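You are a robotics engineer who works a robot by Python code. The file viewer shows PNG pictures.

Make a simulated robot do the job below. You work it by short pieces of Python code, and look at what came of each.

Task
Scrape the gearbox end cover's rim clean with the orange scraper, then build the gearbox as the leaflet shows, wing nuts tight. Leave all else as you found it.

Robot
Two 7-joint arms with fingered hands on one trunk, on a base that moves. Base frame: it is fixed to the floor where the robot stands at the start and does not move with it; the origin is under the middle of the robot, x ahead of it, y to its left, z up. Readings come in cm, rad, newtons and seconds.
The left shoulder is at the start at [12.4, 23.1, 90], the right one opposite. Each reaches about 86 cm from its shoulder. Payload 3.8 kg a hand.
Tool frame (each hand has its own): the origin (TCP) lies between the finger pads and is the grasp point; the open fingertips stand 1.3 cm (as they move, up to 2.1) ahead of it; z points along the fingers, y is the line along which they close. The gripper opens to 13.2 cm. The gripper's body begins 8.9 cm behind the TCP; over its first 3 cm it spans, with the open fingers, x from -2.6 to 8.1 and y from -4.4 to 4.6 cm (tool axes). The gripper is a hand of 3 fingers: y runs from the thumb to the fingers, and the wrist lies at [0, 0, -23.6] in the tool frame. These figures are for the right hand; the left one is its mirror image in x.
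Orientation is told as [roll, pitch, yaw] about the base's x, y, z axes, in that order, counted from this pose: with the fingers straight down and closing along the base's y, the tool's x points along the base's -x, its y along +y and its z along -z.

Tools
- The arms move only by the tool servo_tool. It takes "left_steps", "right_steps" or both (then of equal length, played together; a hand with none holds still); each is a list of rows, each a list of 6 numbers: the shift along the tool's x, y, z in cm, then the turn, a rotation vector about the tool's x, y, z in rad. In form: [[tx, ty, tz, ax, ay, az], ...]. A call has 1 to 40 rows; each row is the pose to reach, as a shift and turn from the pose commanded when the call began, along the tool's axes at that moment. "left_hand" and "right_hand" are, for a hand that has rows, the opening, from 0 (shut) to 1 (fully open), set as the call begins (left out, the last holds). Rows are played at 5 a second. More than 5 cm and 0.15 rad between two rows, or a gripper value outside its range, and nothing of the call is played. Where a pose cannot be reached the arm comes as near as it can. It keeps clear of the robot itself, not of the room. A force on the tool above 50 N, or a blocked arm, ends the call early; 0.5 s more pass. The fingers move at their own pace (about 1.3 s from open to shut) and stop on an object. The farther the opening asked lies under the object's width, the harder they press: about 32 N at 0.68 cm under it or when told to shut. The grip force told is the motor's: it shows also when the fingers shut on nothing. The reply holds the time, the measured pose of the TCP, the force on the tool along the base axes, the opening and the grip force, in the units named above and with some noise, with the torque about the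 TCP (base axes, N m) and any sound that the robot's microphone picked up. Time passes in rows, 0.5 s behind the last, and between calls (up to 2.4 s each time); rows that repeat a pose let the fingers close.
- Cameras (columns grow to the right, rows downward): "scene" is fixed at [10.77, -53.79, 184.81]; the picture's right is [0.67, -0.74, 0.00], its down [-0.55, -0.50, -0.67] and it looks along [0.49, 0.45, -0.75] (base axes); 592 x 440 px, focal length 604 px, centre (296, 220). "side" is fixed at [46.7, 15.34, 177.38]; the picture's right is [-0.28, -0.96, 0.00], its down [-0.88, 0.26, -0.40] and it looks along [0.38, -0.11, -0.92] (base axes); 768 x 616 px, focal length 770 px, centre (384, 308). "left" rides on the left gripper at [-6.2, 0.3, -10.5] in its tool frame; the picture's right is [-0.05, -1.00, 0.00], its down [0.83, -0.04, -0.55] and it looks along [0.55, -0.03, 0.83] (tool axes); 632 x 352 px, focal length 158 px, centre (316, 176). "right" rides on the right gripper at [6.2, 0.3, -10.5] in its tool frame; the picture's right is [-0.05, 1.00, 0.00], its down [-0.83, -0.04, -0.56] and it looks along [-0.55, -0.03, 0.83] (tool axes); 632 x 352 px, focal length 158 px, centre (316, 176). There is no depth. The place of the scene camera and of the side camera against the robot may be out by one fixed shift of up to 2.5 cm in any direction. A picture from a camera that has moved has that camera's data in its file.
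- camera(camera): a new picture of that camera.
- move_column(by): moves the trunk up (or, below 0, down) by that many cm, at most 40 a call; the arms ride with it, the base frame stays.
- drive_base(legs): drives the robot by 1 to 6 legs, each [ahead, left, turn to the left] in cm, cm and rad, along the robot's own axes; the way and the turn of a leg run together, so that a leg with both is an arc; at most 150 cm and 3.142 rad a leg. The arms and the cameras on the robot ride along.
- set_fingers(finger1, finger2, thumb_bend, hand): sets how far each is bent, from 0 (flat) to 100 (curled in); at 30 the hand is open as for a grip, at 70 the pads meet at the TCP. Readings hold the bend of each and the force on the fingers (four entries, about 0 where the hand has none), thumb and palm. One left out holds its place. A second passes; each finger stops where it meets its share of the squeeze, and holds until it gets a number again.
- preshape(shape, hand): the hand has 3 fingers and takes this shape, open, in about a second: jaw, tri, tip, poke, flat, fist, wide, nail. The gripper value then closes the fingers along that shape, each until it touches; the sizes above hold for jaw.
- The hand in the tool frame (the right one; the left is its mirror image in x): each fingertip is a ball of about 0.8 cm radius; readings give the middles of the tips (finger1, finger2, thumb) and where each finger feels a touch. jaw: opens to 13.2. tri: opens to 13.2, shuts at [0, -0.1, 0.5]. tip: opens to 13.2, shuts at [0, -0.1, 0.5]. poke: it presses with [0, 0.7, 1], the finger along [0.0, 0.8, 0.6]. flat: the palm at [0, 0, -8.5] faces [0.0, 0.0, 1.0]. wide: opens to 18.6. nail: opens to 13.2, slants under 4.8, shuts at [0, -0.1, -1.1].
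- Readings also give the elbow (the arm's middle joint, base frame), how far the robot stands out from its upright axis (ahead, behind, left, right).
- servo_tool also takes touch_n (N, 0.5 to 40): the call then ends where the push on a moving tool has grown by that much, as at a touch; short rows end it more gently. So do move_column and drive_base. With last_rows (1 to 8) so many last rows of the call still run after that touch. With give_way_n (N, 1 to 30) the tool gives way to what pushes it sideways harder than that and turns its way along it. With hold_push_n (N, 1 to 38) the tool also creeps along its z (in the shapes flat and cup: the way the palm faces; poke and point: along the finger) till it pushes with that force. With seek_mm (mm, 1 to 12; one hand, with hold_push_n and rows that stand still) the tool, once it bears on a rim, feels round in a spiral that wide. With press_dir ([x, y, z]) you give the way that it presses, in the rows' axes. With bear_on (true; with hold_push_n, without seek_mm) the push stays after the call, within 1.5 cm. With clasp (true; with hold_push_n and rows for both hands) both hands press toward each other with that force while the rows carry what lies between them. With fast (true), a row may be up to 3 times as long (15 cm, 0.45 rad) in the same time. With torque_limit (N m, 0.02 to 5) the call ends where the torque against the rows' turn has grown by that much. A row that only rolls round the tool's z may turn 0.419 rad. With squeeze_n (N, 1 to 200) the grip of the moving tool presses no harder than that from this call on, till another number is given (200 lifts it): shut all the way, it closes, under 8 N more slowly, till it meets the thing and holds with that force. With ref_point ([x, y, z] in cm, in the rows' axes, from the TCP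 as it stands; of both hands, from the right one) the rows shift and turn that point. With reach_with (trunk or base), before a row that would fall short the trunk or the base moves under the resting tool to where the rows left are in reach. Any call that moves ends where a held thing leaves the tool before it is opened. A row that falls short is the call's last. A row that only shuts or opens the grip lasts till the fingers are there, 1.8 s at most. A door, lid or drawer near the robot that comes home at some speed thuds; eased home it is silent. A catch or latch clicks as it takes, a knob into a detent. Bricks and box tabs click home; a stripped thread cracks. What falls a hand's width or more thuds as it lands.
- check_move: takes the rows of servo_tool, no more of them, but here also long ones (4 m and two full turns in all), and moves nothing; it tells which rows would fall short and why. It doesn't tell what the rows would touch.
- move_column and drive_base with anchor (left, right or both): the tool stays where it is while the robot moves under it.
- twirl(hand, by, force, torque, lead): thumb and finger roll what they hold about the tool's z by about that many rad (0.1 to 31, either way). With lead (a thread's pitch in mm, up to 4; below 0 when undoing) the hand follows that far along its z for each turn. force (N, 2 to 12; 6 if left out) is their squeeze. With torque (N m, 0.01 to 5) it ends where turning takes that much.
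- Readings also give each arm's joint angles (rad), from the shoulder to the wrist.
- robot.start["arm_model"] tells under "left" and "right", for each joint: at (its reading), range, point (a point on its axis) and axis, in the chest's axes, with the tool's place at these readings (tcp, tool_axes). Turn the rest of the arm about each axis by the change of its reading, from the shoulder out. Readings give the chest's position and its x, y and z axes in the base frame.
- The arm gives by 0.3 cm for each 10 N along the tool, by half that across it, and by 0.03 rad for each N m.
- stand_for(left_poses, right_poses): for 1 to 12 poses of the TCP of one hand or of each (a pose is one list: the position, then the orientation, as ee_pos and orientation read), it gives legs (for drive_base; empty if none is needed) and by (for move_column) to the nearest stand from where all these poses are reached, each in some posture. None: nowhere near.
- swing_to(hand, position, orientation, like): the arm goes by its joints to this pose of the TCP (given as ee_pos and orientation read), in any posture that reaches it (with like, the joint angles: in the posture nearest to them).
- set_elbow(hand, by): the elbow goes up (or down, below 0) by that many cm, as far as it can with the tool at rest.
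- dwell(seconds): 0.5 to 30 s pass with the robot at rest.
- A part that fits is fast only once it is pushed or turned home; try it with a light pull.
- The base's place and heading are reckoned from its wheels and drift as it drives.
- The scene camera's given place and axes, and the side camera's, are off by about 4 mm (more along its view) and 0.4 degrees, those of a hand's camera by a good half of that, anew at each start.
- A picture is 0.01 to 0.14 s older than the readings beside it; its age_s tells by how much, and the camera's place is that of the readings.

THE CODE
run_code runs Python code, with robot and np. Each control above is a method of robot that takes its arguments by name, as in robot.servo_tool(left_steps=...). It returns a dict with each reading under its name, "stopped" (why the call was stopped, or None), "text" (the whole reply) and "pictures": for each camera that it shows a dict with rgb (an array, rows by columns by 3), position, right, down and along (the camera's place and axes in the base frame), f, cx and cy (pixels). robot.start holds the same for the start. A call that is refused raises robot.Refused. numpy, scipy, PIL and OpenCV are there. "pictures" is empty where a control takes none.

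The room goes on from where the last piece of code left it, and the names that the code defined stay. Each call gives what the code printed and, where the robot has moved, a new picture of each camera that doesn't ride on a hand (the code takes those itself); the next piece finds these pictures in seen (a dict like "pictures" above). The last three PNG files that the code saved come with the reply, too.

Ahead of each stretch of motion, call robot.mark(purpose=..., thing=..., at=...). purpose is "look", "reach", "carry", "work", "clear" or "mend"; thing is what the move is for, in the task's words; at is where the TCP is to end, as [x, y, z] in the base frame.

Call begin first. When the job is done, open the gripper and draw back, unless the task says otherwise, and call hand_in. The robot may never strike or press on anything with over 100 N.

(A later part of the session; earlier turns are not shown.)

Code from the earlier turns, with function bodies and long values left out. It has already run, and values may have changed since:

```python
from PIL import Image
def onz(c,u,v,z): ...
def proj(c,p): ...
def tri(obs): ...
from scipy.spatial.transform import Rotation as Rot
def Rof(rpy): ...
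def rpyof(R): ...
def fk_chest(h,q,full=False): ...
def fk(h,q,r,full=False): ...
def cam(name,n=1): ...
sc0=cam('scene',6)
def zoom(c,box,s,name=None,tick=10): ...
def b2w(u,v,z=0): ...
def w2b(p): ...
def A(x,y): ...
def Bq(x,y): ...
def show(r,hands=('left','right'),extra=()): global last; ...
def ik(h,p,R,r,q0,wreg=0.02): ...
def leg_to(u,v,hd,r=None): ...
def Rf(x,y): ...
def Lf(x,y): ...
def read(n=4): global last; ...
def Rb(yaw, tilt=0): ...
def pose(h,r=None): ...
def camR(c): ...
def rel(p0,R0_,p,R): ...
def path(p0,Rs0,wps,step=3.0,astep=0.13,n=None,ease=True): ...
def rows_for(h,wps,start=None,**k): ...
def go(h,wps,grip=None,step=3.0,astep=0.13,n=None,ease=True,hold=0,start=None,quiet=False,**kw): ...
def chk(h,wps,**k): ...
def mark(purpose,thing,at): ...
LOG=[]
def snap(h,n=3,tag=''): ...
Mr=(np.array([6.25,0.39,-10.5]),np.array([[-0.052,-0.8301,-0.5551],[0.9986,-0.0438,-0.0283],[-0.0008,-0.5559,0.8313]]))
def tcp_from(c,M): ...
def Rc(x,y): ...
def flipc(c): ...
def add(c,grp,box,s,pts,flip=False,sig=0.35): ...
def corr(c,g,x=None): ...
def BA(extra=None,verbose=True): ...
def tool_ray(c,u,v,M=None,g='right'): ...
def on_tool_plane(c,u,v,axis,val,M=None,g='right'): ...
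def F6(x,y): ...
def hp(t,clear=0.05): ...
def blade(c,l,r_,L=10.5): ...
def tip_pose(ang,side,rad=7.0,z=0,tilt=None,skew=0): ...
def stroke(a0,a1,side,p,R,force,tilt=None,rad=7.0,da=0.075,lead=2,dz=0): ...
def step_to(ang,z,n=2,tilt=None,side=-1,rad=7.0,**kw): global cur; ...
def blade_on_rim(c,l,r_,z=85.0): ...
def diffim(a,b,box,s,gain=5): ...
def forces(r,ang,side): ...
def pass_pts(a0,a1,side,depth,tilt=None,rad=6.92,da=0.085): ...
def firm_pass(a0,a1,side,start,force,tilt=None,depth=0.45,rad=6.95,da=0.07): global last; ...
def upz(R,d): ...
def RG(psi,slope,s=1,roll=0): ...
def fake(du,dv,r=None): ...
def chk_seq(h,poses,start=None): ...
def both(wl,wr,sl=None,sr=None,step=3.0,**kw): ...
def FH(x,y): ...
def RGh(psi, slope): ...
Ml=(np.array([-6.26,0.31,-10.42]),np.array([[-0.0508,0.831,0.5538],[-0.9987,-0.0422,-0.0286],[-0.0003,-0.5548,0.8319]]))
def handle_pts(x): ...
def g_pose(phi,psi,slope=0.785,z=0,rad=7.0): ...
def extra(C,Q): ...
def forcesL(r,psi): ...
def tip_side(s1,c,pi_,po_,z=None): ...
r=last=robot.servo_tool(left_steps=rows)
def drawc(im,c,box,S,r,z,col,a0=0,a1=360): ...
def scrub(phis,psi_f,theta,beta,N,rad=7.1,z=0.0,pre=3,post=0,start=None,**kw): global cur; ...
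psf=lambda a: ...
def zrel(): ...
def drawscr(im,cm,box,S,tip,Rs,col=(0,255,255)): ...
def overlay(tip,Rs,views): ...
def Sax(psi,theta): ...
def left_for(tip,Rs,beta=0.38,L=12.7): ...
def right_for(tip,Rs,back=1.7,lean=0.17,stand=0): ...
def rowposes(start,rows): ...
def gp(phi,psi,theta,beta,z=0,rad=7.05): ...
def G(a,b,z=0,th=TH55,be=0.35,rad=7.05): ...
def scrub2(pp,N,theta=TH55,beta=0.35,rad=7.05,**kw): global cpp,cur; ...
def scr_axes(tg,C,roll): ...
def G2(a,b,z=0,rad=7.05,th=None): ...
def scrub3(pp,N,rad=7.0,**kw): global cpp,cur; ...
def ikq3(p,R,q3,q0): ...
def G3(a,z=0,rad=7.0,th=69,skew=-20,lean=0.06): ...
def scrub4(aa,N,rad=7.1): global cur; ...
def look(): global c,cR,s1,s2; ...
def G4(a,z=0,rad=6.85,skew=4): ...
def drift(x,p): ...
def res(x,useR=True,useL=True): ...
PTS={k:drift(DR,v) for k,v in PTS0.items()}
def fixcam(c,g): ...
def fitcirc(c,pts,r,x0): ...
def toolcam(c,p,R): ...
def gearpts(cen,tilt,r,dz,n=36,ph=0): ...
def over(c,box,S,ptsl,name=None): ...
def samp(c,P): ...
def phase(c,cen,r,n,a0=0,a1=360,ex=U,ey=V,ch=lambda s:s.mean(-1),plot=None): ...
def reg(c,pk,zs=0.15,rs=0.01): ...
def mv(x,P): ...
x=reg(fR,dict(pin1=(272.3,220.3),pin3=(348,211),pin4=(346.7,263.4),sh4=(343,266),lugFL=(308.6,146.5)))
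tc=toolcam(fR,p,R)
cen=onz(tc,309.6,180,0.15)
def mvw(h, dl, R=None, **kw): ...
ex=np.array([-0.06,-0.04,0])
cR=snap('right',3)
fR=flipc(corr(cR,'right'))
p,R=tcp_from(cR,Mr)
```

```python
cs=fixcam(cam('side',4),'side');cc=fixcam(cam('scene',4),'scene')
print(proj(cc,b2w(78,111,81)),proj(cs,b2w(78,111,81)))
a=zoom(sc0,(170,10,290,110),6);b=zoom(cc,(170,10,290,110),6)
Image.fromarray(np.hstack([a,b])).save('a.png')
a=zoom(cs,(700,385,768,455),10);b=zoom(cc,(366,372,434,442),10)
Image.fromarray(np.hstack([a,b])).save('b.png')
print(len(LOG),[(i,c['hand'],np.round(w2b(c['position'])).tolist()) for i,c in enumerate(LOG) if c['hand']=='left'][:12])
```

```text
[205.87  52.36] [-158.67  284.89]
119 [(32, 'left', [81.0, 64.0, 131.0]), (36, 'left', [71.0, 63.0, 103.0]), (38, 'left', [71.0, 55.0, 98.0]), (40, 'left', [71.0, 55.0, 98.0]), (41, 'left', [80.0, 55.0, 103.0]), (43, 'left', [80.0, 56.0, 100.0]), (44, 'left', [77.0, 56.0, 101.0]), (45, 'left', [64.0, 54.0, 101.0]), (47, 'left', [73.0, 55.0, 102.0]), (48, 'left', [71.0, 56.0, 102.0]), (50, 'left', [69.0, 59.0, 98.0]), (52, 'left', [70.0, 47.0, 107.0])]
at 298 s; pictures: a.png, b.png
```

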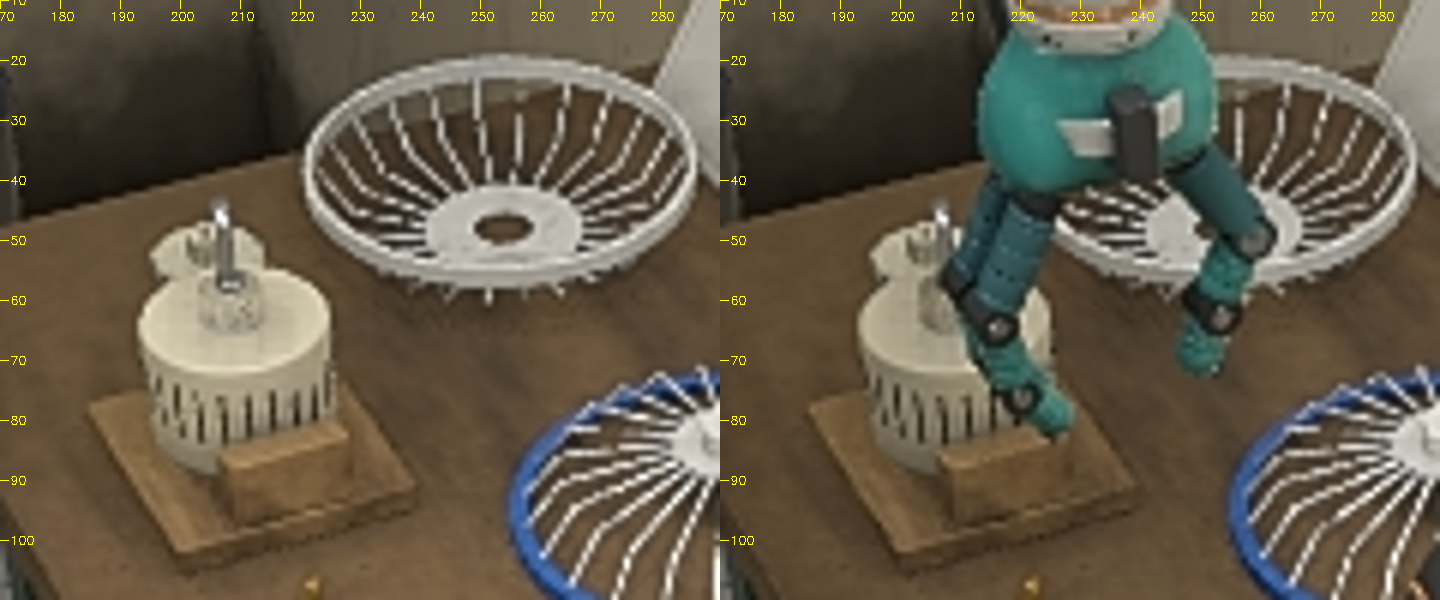

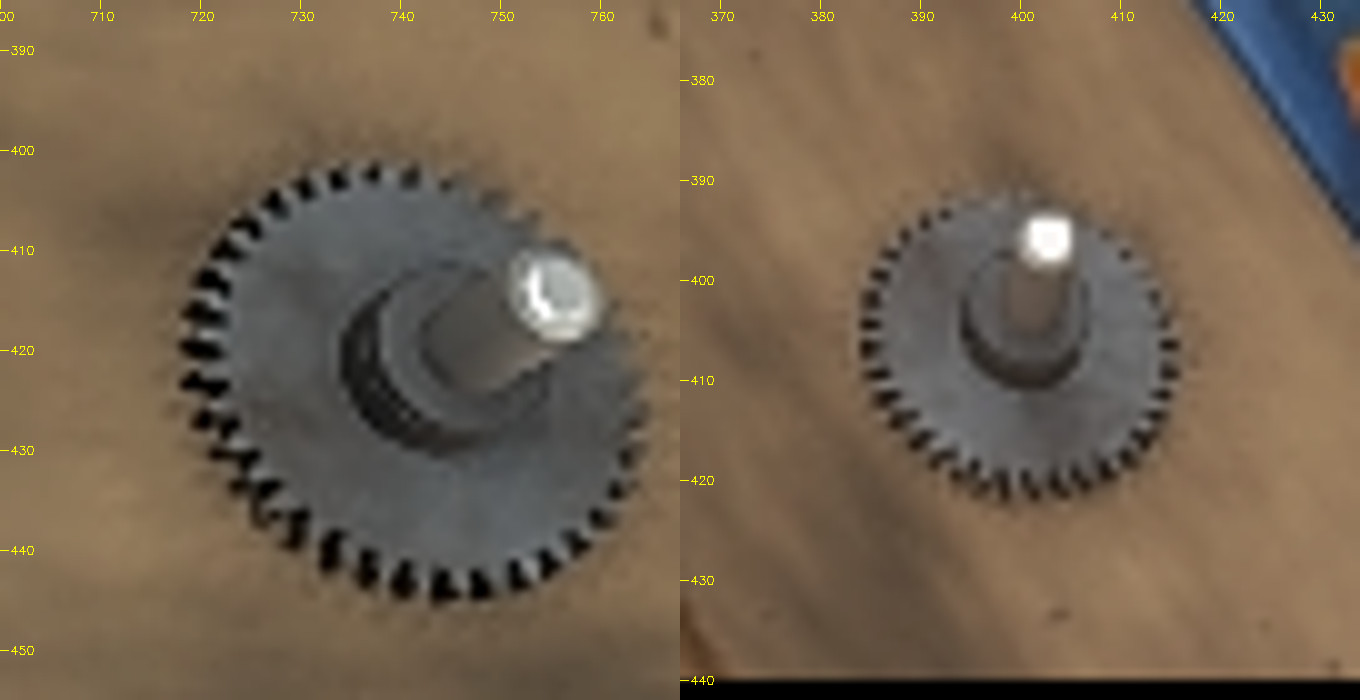

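```python
for n,a,b in(('shaft',(755.6,414.4),(402.8,395.8)),('hub',(746.6,419.5),(400.8,403)),('wheel',(742.5,422),(400.1,405.8))):
    P_,e=tri([(cs,*a),(cc,*b)]);print(n,w2b(P_),e);PTS['dk'+n]=P_
gB=onz(cc,204.5,53,80.85);print(w2b(gB),w2b(onz(cc,204.5,48,82)))
mb=onz(cc,209.5,82.5,81.5);print('motor base',w2b(mb));print([np.round(w2b(onz(cc,206.8,43.8,z)),1) for z in(90,92,94,96)])
print('guard',w2b(onz(cc,253.5,48,80.4)),w2b(onz(cc,220.8,38,85)))
RL=Rb(np.radians(90))
pl,Rl=pose('left');print(w2b(pl),np.degrees(Rot.from_matrix(Rl@RL.T).as_rotvec()))
chk_seq('left',[(gB+[0,0,20],RL),(gB+[0,0,1.3],RL),(gB+[0,0,20],RL),(PTS['pin3']+[0,0,12],Rb(np.radians(80))),(PTS['pin3'],Rb(np.radians(80)))])
chk_seq('right',[(PTS['dkhub']+[0,0,14],Rb(0)),(PTS['dkhub'],Rb(0)),(PTS['dkhub']+[0,0,10],Rb(0)),(PTS['pin4']+[0,0,6],Rb(0)),(PTS['pin4'],Rb(0))])
```

```text
shaft [68.09 -9.85 84.82] [array([-0., -0.]), array([-0.,  0.])]
hub [68.14 -9.94 82.09] [array([-0.1,  0.6]), array([ 0.4, -0.2])]
wheel [68.17 -9.94 80.89] [array([-0.1,  0.5]), array([ 0.3, -0.2])]
[ 77.57 111.07  80.85] [ 78.01 111.87  82.  ]
motor base [73.12 95.63 81.5 ]
[array([ 75.6, 101.6,  90. ]), array([74.6, 98.5, 92. ]), array([73.6, 95.5, 94. ]), array([72.6, 92.5, 96. ])]
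guard [ 92.27 107.59  80.4 ] [ 82.91 110.19  85.  ]
[ 71.5   69.37 102.14] [0.   0.   0.48]
left hand would fall short: row 4, 5 (row 4: the arm would meet the other arm; short by 9.4 cm and 0.035 rad; the last pose is in reach with the trunk moved by -20.0 cm; with reach_with the robot looks for a place from which the rows are in reach)
left fingertips at the last pose, as now bent (base frame): [[81.6, 12.0, 84.9], [80.4, 9.9, 84.9], [86.8, 7.5, 85.0]]
every row is in reach
right fingertips at the last pose, as now bent (base frame): [[79.3, 8.7, 85.7], [82.2, 9.5, 85.4], [80.1, 7.6, 85.5]]
at 298 s; pictures: scene, side
```

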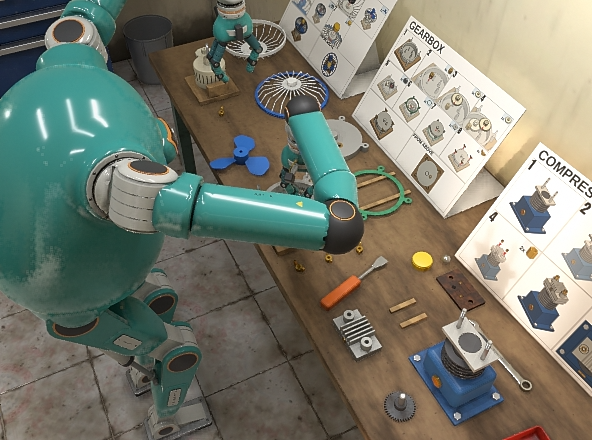

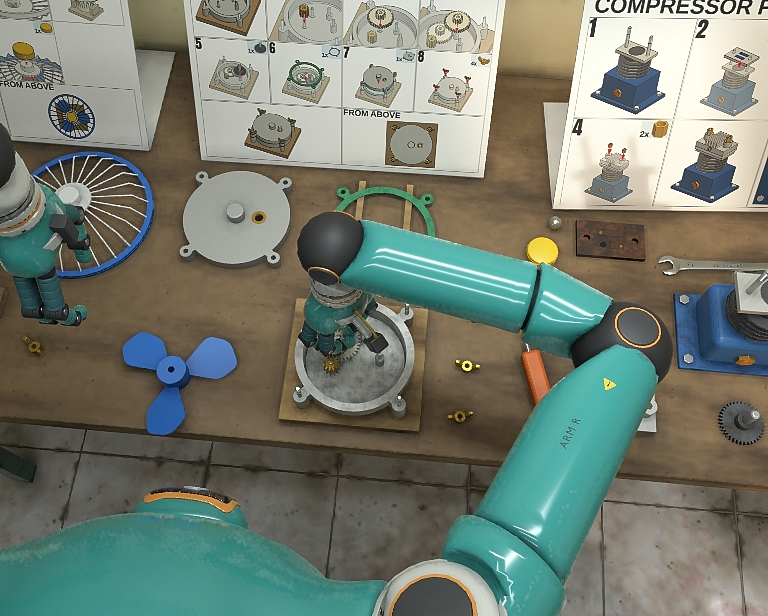

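```python
p,R=pose('right')
mark('clear','white gear',p+[0,0,6])
r=robot.servo_tool(right_steps=[[0,0,0,0,0,0]]*2+[[0,0,-0.5,0,0,0],[0,0,-2.5,0,0,0],[0,0,-6,0,0,0]],right_hand=0.19);show(r,('right',))
cR1=snap('right',4);fR1=flipc(corr(cR1,'right'));cA=cR1
RLp=Rb(np.radians(166));gB=b2w(77.7,111.3,82.0)
tl=gB+[0,0,7]-RLp@[0,0.4,0];tr=PTS['dkhub']+[0,0,6]-Rb(0)@[0,0.3,0]
p,R=pose('right')
wl=[(b2w(75.5,98,102),Rb(np.radians(140))),(b2w(77.5,110,98),Rb(np.radians(163))),(tl,RLp)]
wr=[(b2w(71,33,95),Rb(np.radians(35))),(b2w(66.5,10,96),Rb(np.radians(12))),(b2w(67,-8,94),Rb(0)),(tr,Rb(0))]
rows=both(wl,wr,step=3.6)
print(len(rows['left_steps']),robot.check_move(**rows)['text'])
zoom(fR1,(240,140,400,290),7,'a.png');
```

```text
t 300.0 stopped: None
right pos [84.56 11.79 90.83] rpy [0.005 0.002 0.42 ] F [0.3, 0.7, -0.4] T [0.01, 0.01, 0.03] open 2.5 grip 0.1 q [ 1.61  0.94 -1.03  2.01  1.54 -1.71 -0.95]
  | right joints allow a turn about the tool's z of: [3.84, -1.92]
19 every row is in reach
left fingertips at the last pose, as now bent (base frame): [[109.8, 74.2, 88.4], [111.8, 72.8, 88.4], [114.7, 79.0, 88.5]]
right fingertips at the last pose, as now bent (base frame): [[59.5, -31.7, 87.6], [61.7, -32.5, 87.7], [59.1, -36.1, 87.8]]
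at 300 s; pictures: scene, side, a.png
```

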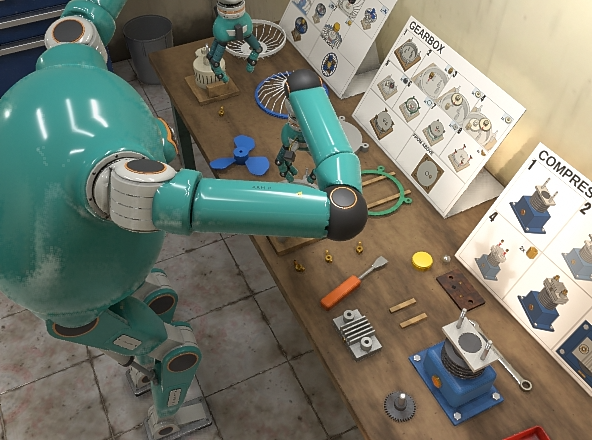

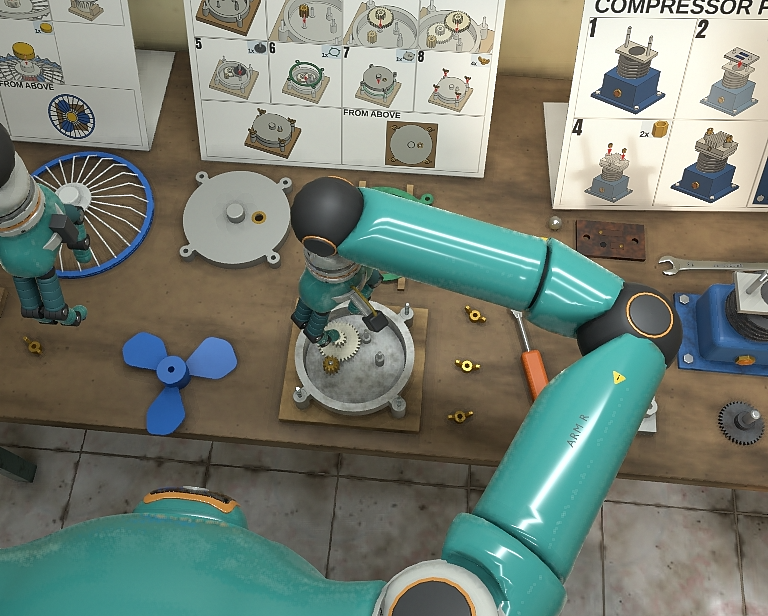

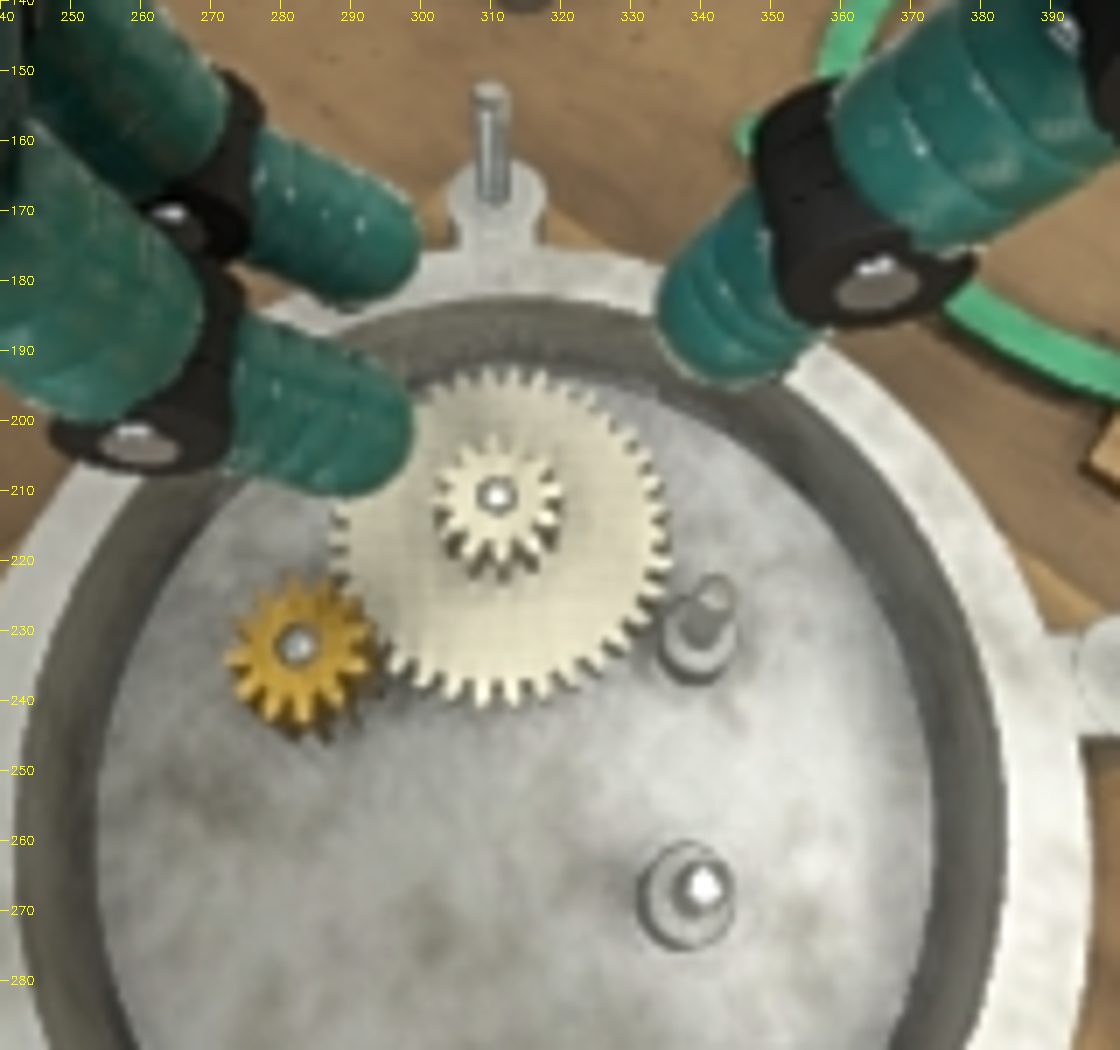

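```python
mark('reach','second white gear (left hand), dark gear (right hand)',gB)
r=robot.servo_tool(**rows,left_hand=0.19,right_hand=0.24);show(r)
cR=snap('right',4);fR=flipc(corr(cR,'right'));cL=snap('left',4);fL=flipc(corr(cL,'left'))
print(proj(fL,gB),proj(fR,PTS['dkhub']),proj(fR,PTS['dkshaft']))
Image.fromarray(fL['rgb']).resize((1264,704),Image.BICUBIC).save('a.png')
zoom(fL,(270,170,370,270),10,'b.png');zoom(fR,(260,170,360,270),10,'c.png');
```

```text
t 304.3 stopped: None
left pos [112.66  76.31  88.82] rpy [ 0.002 -0.002  2.523] F [0.2, -0.7, 0.2] T [0.02, 0.01, -0.01] open 2.54 grip 0.0 q [ 1.55  1.7  -1.49  1.27 -1.25  1.32  1.2 ]
right pos [ 59.95 -33.95  88.31] rpy [-0.003  0.004 -0.369] F [-0.1, -0.1, 0.4] T [0.03, 0.02, -0.01] open 3.19 grip 0.0 q [ 1.09  2.   -1.22  1.54  2.   -1.15 -1.76]
  | left joints allow a turn about the tool's z of: [4.189, -1.745]
  | right joints allow a turn about the tool's z of: [4.712, -1.222]
[318.85 215.47] [315.86 209.75] [315.09 199.33]
at 304 s; pictures: scene, side, a.png, b.png, c.png
```

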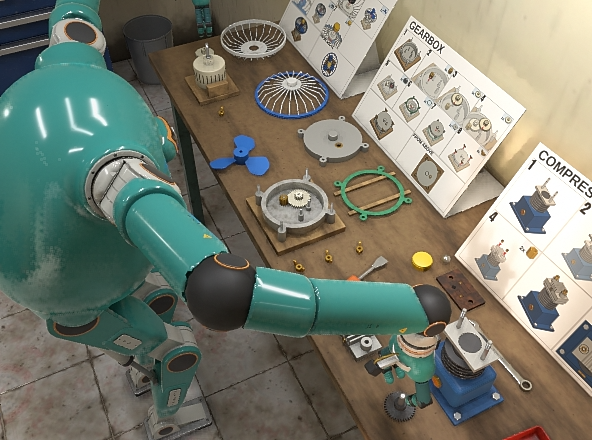

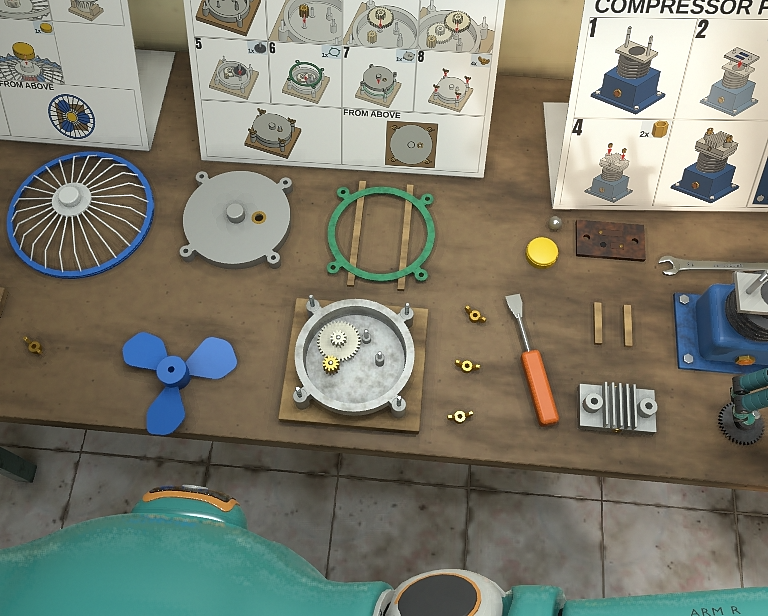

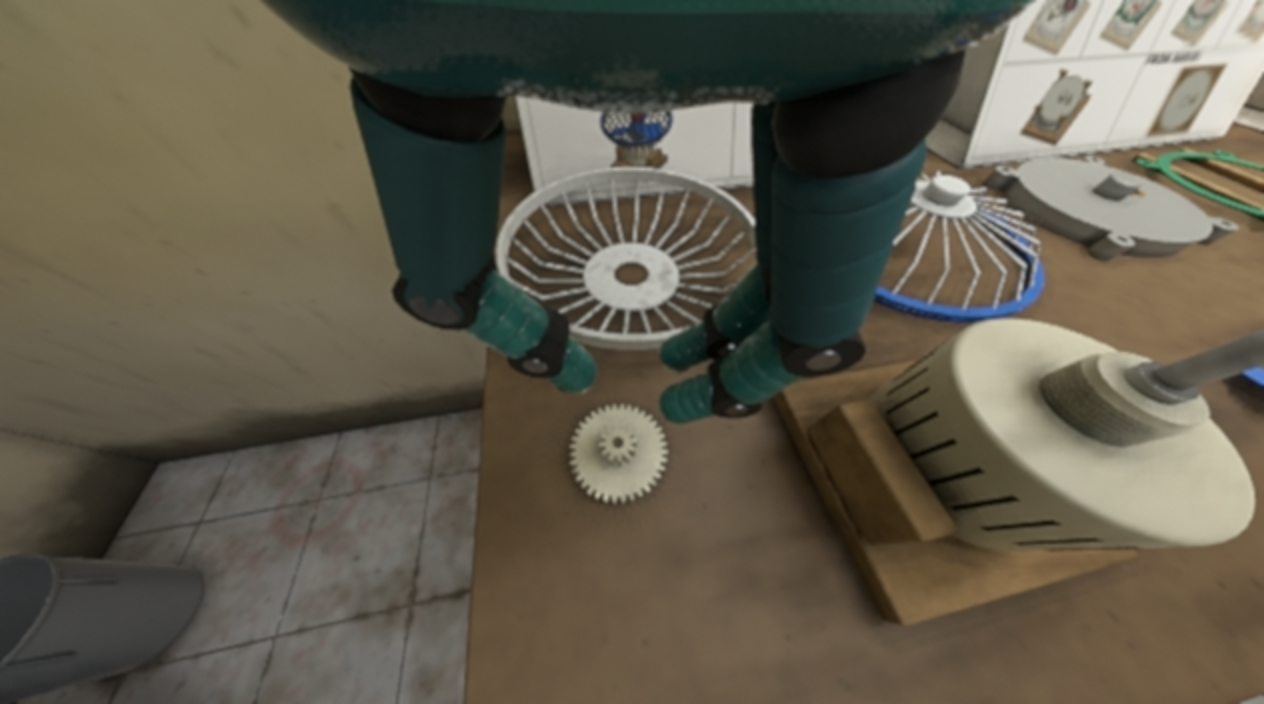

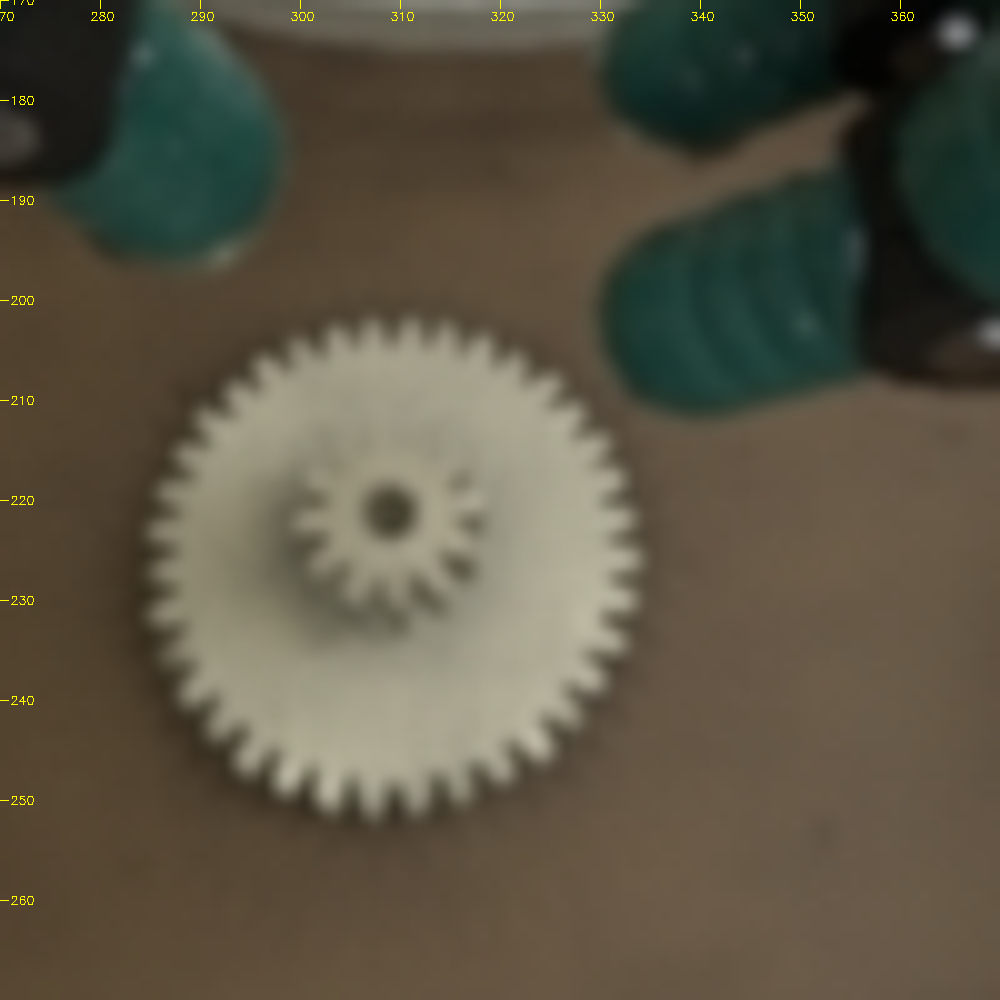

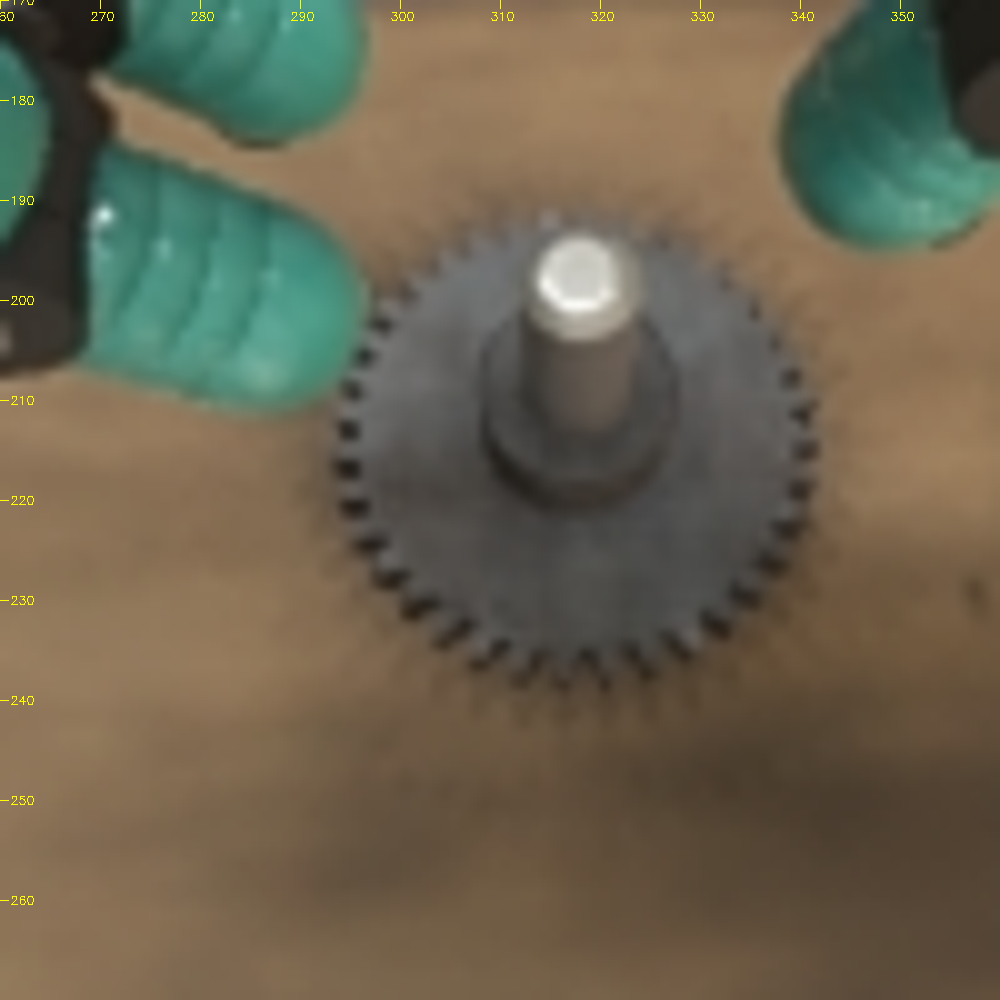

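```python
pl,Rl=tcp_from(cL,Ml);pr,Rr=tcp_from(cR,Mr)
xb,e=fitcirc(fL,[(309,201.8),(308.8,252),(284.3,226),(334,226),(326.3,207.7),(324.8,246),(294,247.8),(292.5,207.8)],2.85,gB-[0,0,1.1]);print(w2b(xb),e,w2b(onz(fL,309,221.1,xb[2]+1.14)))
xd,e=fitcirc(fR,[(317.5,191),(317.5,239),(293.2,214.5),(342,214.5)],2.85,PTS['dkwheel']);print(w2b(xd),e,w2b(onz(fR,317.8,197.6,xd[2]+3.93)))
gb=onz(fL,309,221.1,82.0);gd=onz(fR,317.8,197.6,84.8);print(w2b(gb),w2b(gd),w2b(pl),w2b(pr))
print(np.round(toolcam(fL,pl,Rl)['position'],2), last['left_fingertips'],last['right_fingertips'])
tcl=toolcam(fL,pl,Rl);print([proj(tcl,np.array(x)) for x in last['left_fingertips']])
tcr=toolcam(fR,pr,Rr);print([proj(tcr,np.array(x)) for x in last['right_fingertips']])
a=over(tcl,(260,150,380,220),8,[(np.array(last['left_fingertips']),(255,0,0))]);b=over(tcr,(260,150,380,220),8,[(np.array(last['right_fingertips']),(255,0,0))])
Image.fromarray(np.vstack([a,b])).save('a.png')
```

```text
[ 77.17 112.53  81.17] [-0.03 -0.   -0.04 -0.02  0.04 -0.01  0.04  0.03] [ 77.19 112.51  82.31]
[ 68.32 -10.16  80.65] [ 0.02  0.03 -0.03 -0.03] [ 68.37 -10.13  84.58]
[ 77.29 112.5   82.  ] [ 68.26 -10.12  84.8 ] [ 77.82 111.66  88.69] [ 68.09 -10.15  88.14]
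[ -6.26   0.21 -10.48] [[-1.2, 2.03, 0.52], [1.29, 1.96, 0.47], [-0.01, -2.22, 0.4]] [[1.13, 2.32, 0.53], [-1.21, 2.39, 0.59], [0.06, -2.52, 0.43]]
[array([342.27, 202.77]), array([340.02, 175.15]), array([288.24, 186.17])]
[array([288.72, 198.33]), array([289.  , 172.99]), array([351.02, 182.06])]
at 304 s; pictures: a.png
```

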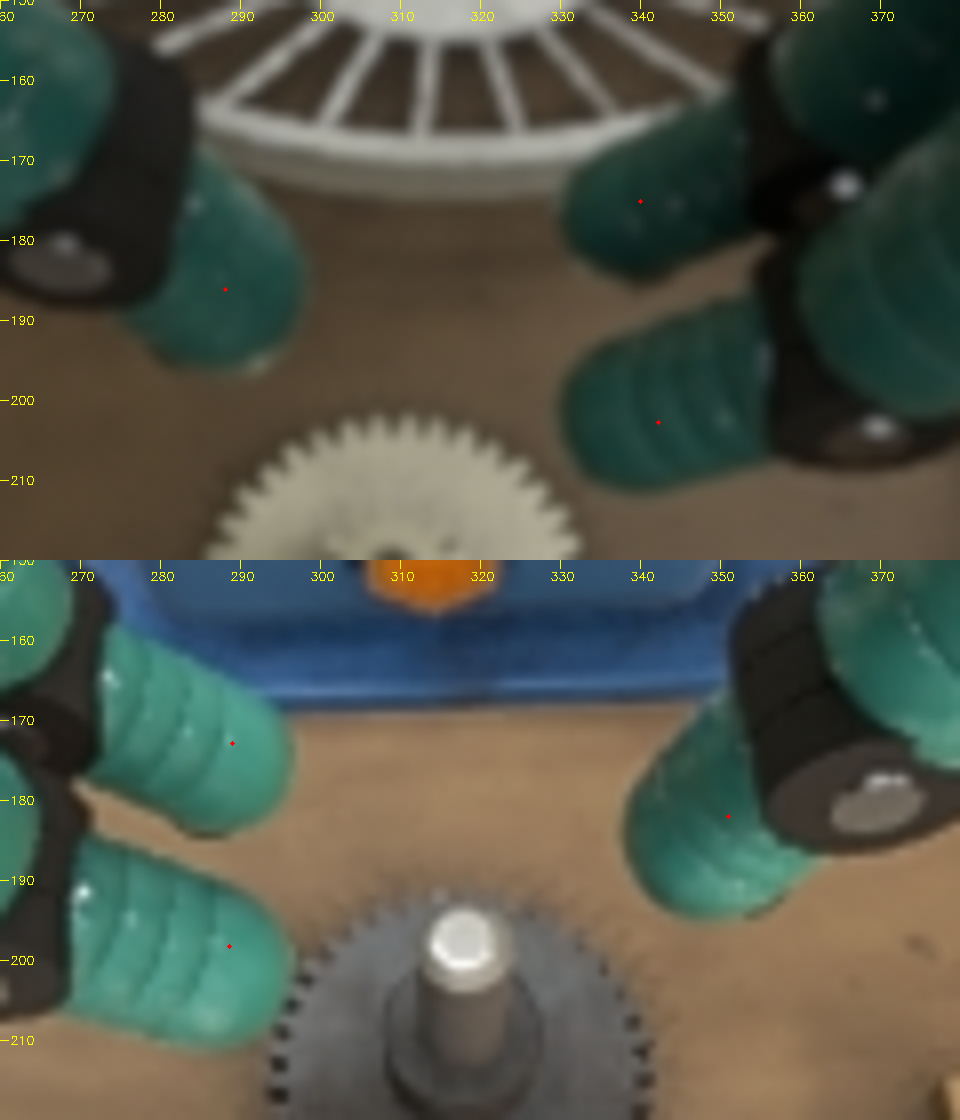

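```python
gb=b2w(77.25,112.5,82.0);gd=b2w(68.3,-10.14,82.0)
tl=gb-Rl@[0,0.35,0];tl[2]=82.15;tr=gd-Rr@[0.13,0.45,0];tr[2]=82.3
dl=tl-pl;dr=tr-pr;dr[2]=82.3-88.2
L=[];Rr_=[]
fr=[0.06,0.14,0.22,0.3,0.38,0.46,0.54,0.62,0.7,0.78,0.86,0.93,0.99,1.05]
for f in fr:
    g=min(1,f/0.5);L.append(list(Rl.T@np.array([dl[0]*g,dl[1]*g,dl[2]*f]))+[0,0,0])
    g=min(1,f/0.3);Rr_.append(list(Rr.T@np.array([dr[0]*g,dr[1]*g,dr[2]*min(1,f/0.86)]))+[0,0,0])
r=robot.servo_tool(left_steps=L,right_steps=Rr_,touch_n=2);show(r)
cR=snap('right',3);fR=flipc(corr(cR,'right'));cL=snap('left',3);fL=flipc(corr(cL,'left'))
Image.fromarray(np.hstack([zoom(fL,(260,140,370,240),6),zoom(fR,(260,140,370,240),6)])).save('a.png')
```

```text
t 308.1 stopped: stopped in row 14 (left hand): the force on the tool changed by as much as was asked; the commanded pose now lies on the row's line, as far along as the tool got
left pos [112.82  77.46  82.11] rpy [0.002 0.    2.523] F [-0.4, -0.1, 3.9] T [-0.02, 0.01, -0.01] open 2.47 grip 0.0 q [ 1.47  1.63 -1.58  1.2  -1.19  1.15  1.14]
right pos [ 60.04 -34.57  82.4 ] rpy [-0.005  0.002 -0.369] F [0.0, 0.3, 0.4] T [0.0, -0.01, 0.03] open 3.19 grip 0.1 q [ 0.99  1.9  -1.23  1.49  1.98 -1.03 -1.76]
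  | left joints allow a turn about the tool's z of: [4.189, -1.745]
  | right joints allow a turn about the tool's z of: [4.712, -1.222]
  | stopped in row 14 (left hand): the force on the tool changed by as much as was asked; the commanded pose now lies on the row's line, as far along as the tool got
at 308 s; pictures: scene, side, a.png
```

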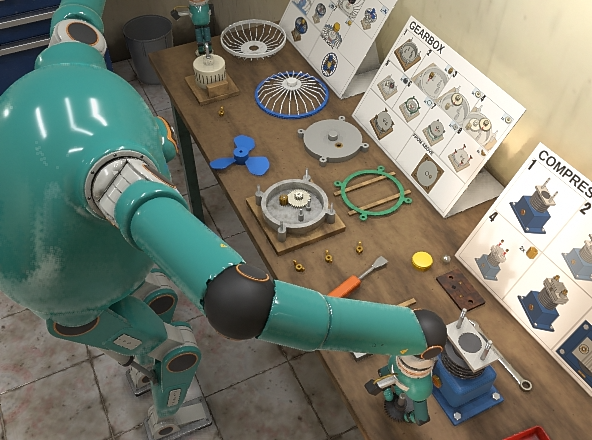

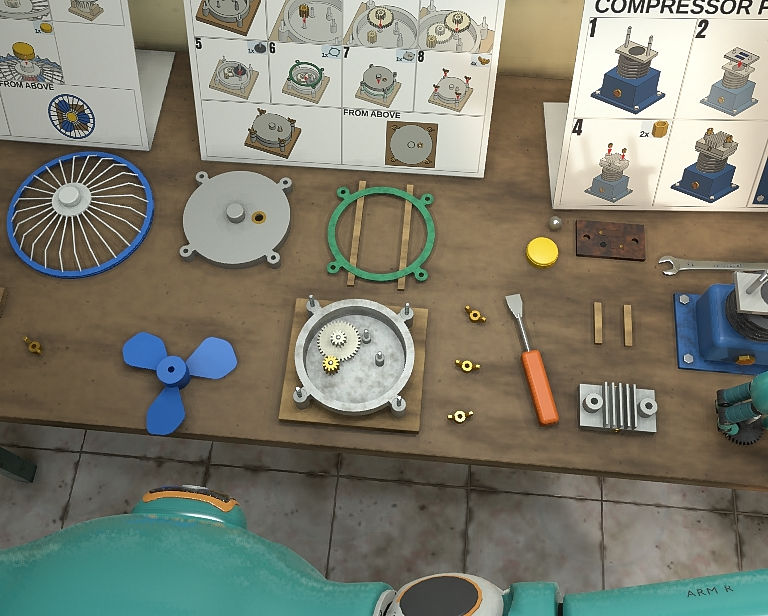

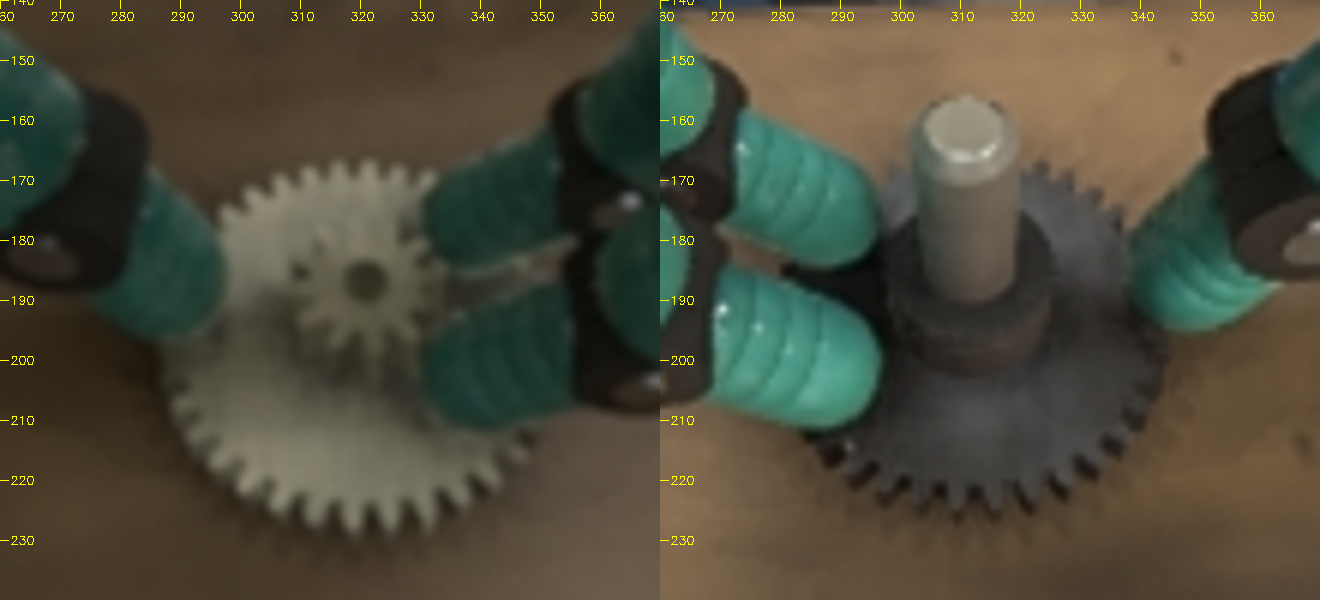

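```python
r=robot.servo_tool(left_steps=[[0,0,-0.08,0,0,0]]*3,right_steps=[[0,0,0,0,0,0]]*3,left_hand=0,right_hand=0,squeeze_n=20);show(r,extra=('fingertips','finger forces'))
mark('carry','second white gear (left hand), dark gear (right hand)',PTS['pin3'])
up=[[0,0,-z,0,0,0] for z in(0.8,2.5,5)]
r=robot.servo_tool(left_steps=up,right_steps=up);show(r,extra=('fingertips','finger forces'))
cR=snap('right',3);fR=flipc(corr(cR,'right'));cL=snap('left',3);fL=flipc(corr(cL,'left'))
zoom(fL,(270,150,370,240),11,'a.png');zoom(fR,(265,145,365,235),11,'b.png');
```

```text
t 309.8 stopped: None
left pos [112.73  77.46  82.01] rpy [ 0.002 -0.002  2.523] F [-0.1, 0.2, -0.5] T [0.05, -0.03, -0.01] open 1.38 grip 12.9 q [ 1.47  1.64 -1.58  1.21 -1.19  1.15  1.15]
right pos [ 60.05 -34.57  82.41] rpy [-0.005  0.002 -0.369] F [-0.6, -0.5, 0.1] T [0.02, -0.02, -0.02] open 1.34 grip 14.0 q [ 0.99  1.9  -1.23  1.49  1.98 -1.03 -1.76]
  | left_finger forces: [3.8, 2.8, 0.0, 0.0, 6.0, 0.0]
  | left_fingertips: [[-1.24, 1.26, 0.44], [1.24, 1.12, 0.39], [-0.05, -1.14, 0.16]]
  | right_finger forces: [6.0, 8.6, 0.0, 0.1, 11.8, 0.0]
  | right_fingertips: [[1.16, 1.32, 0.37], [-1.15, 1.83, 0.47], [-0.06, -1.25, 0.3]]
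  | left joints allow a turn about the tool's z of: [4.189, -1.745]
  | right joints allow a turn about the tool's z of: [4.712, -1.222]
t 310.9 stopped: None
left pos [112.63  77.43  87.13] rpy [ 0.002 -0.002  2.523] F [-0.9, 0.2, -0.2] T [0.0, 0.01, 0.02] open 1.05 grip 16.6 q [ 1.54  1.7  -1.54  1.25 -1.23  1.27  1.16]
right pos [ 60.03 -34.67  87.16] rpy [-0.005  0.002 -0.369] F [-0.1, -0.3, -2.4] T [-0.01, 0.01, 0.01] open 0.96 grip 18.1 q [ 1.03  1.97 -1.18  1.51  2.   -1.13 -1.77]
  | left_finger forces: [7.2, 5.7, 0.0, 0.1, 11.8, 0.1]
  | left_fingertips: [[-1.16, 1.13, 0.36], [1.2, 1.04, 0.45], [0.0, -1.2, 0.25]]
  | right_finger forces: [7.4, 13.8, 0.0, 0.0, 13.3, 0.0]
  | right_fingertips: [[1.27, 1.09, 0.48], [-1.17, 1.49, 0.52], [0.01, -0.8, 0.15]]
  | left joints allow a turn about the tool's z of: [4.189, -1.745]
  | right joints allow a turn about the tool's z of: [4.712, -1.222]
at 311 s; pictures: scene, side, a.png, b.png
```

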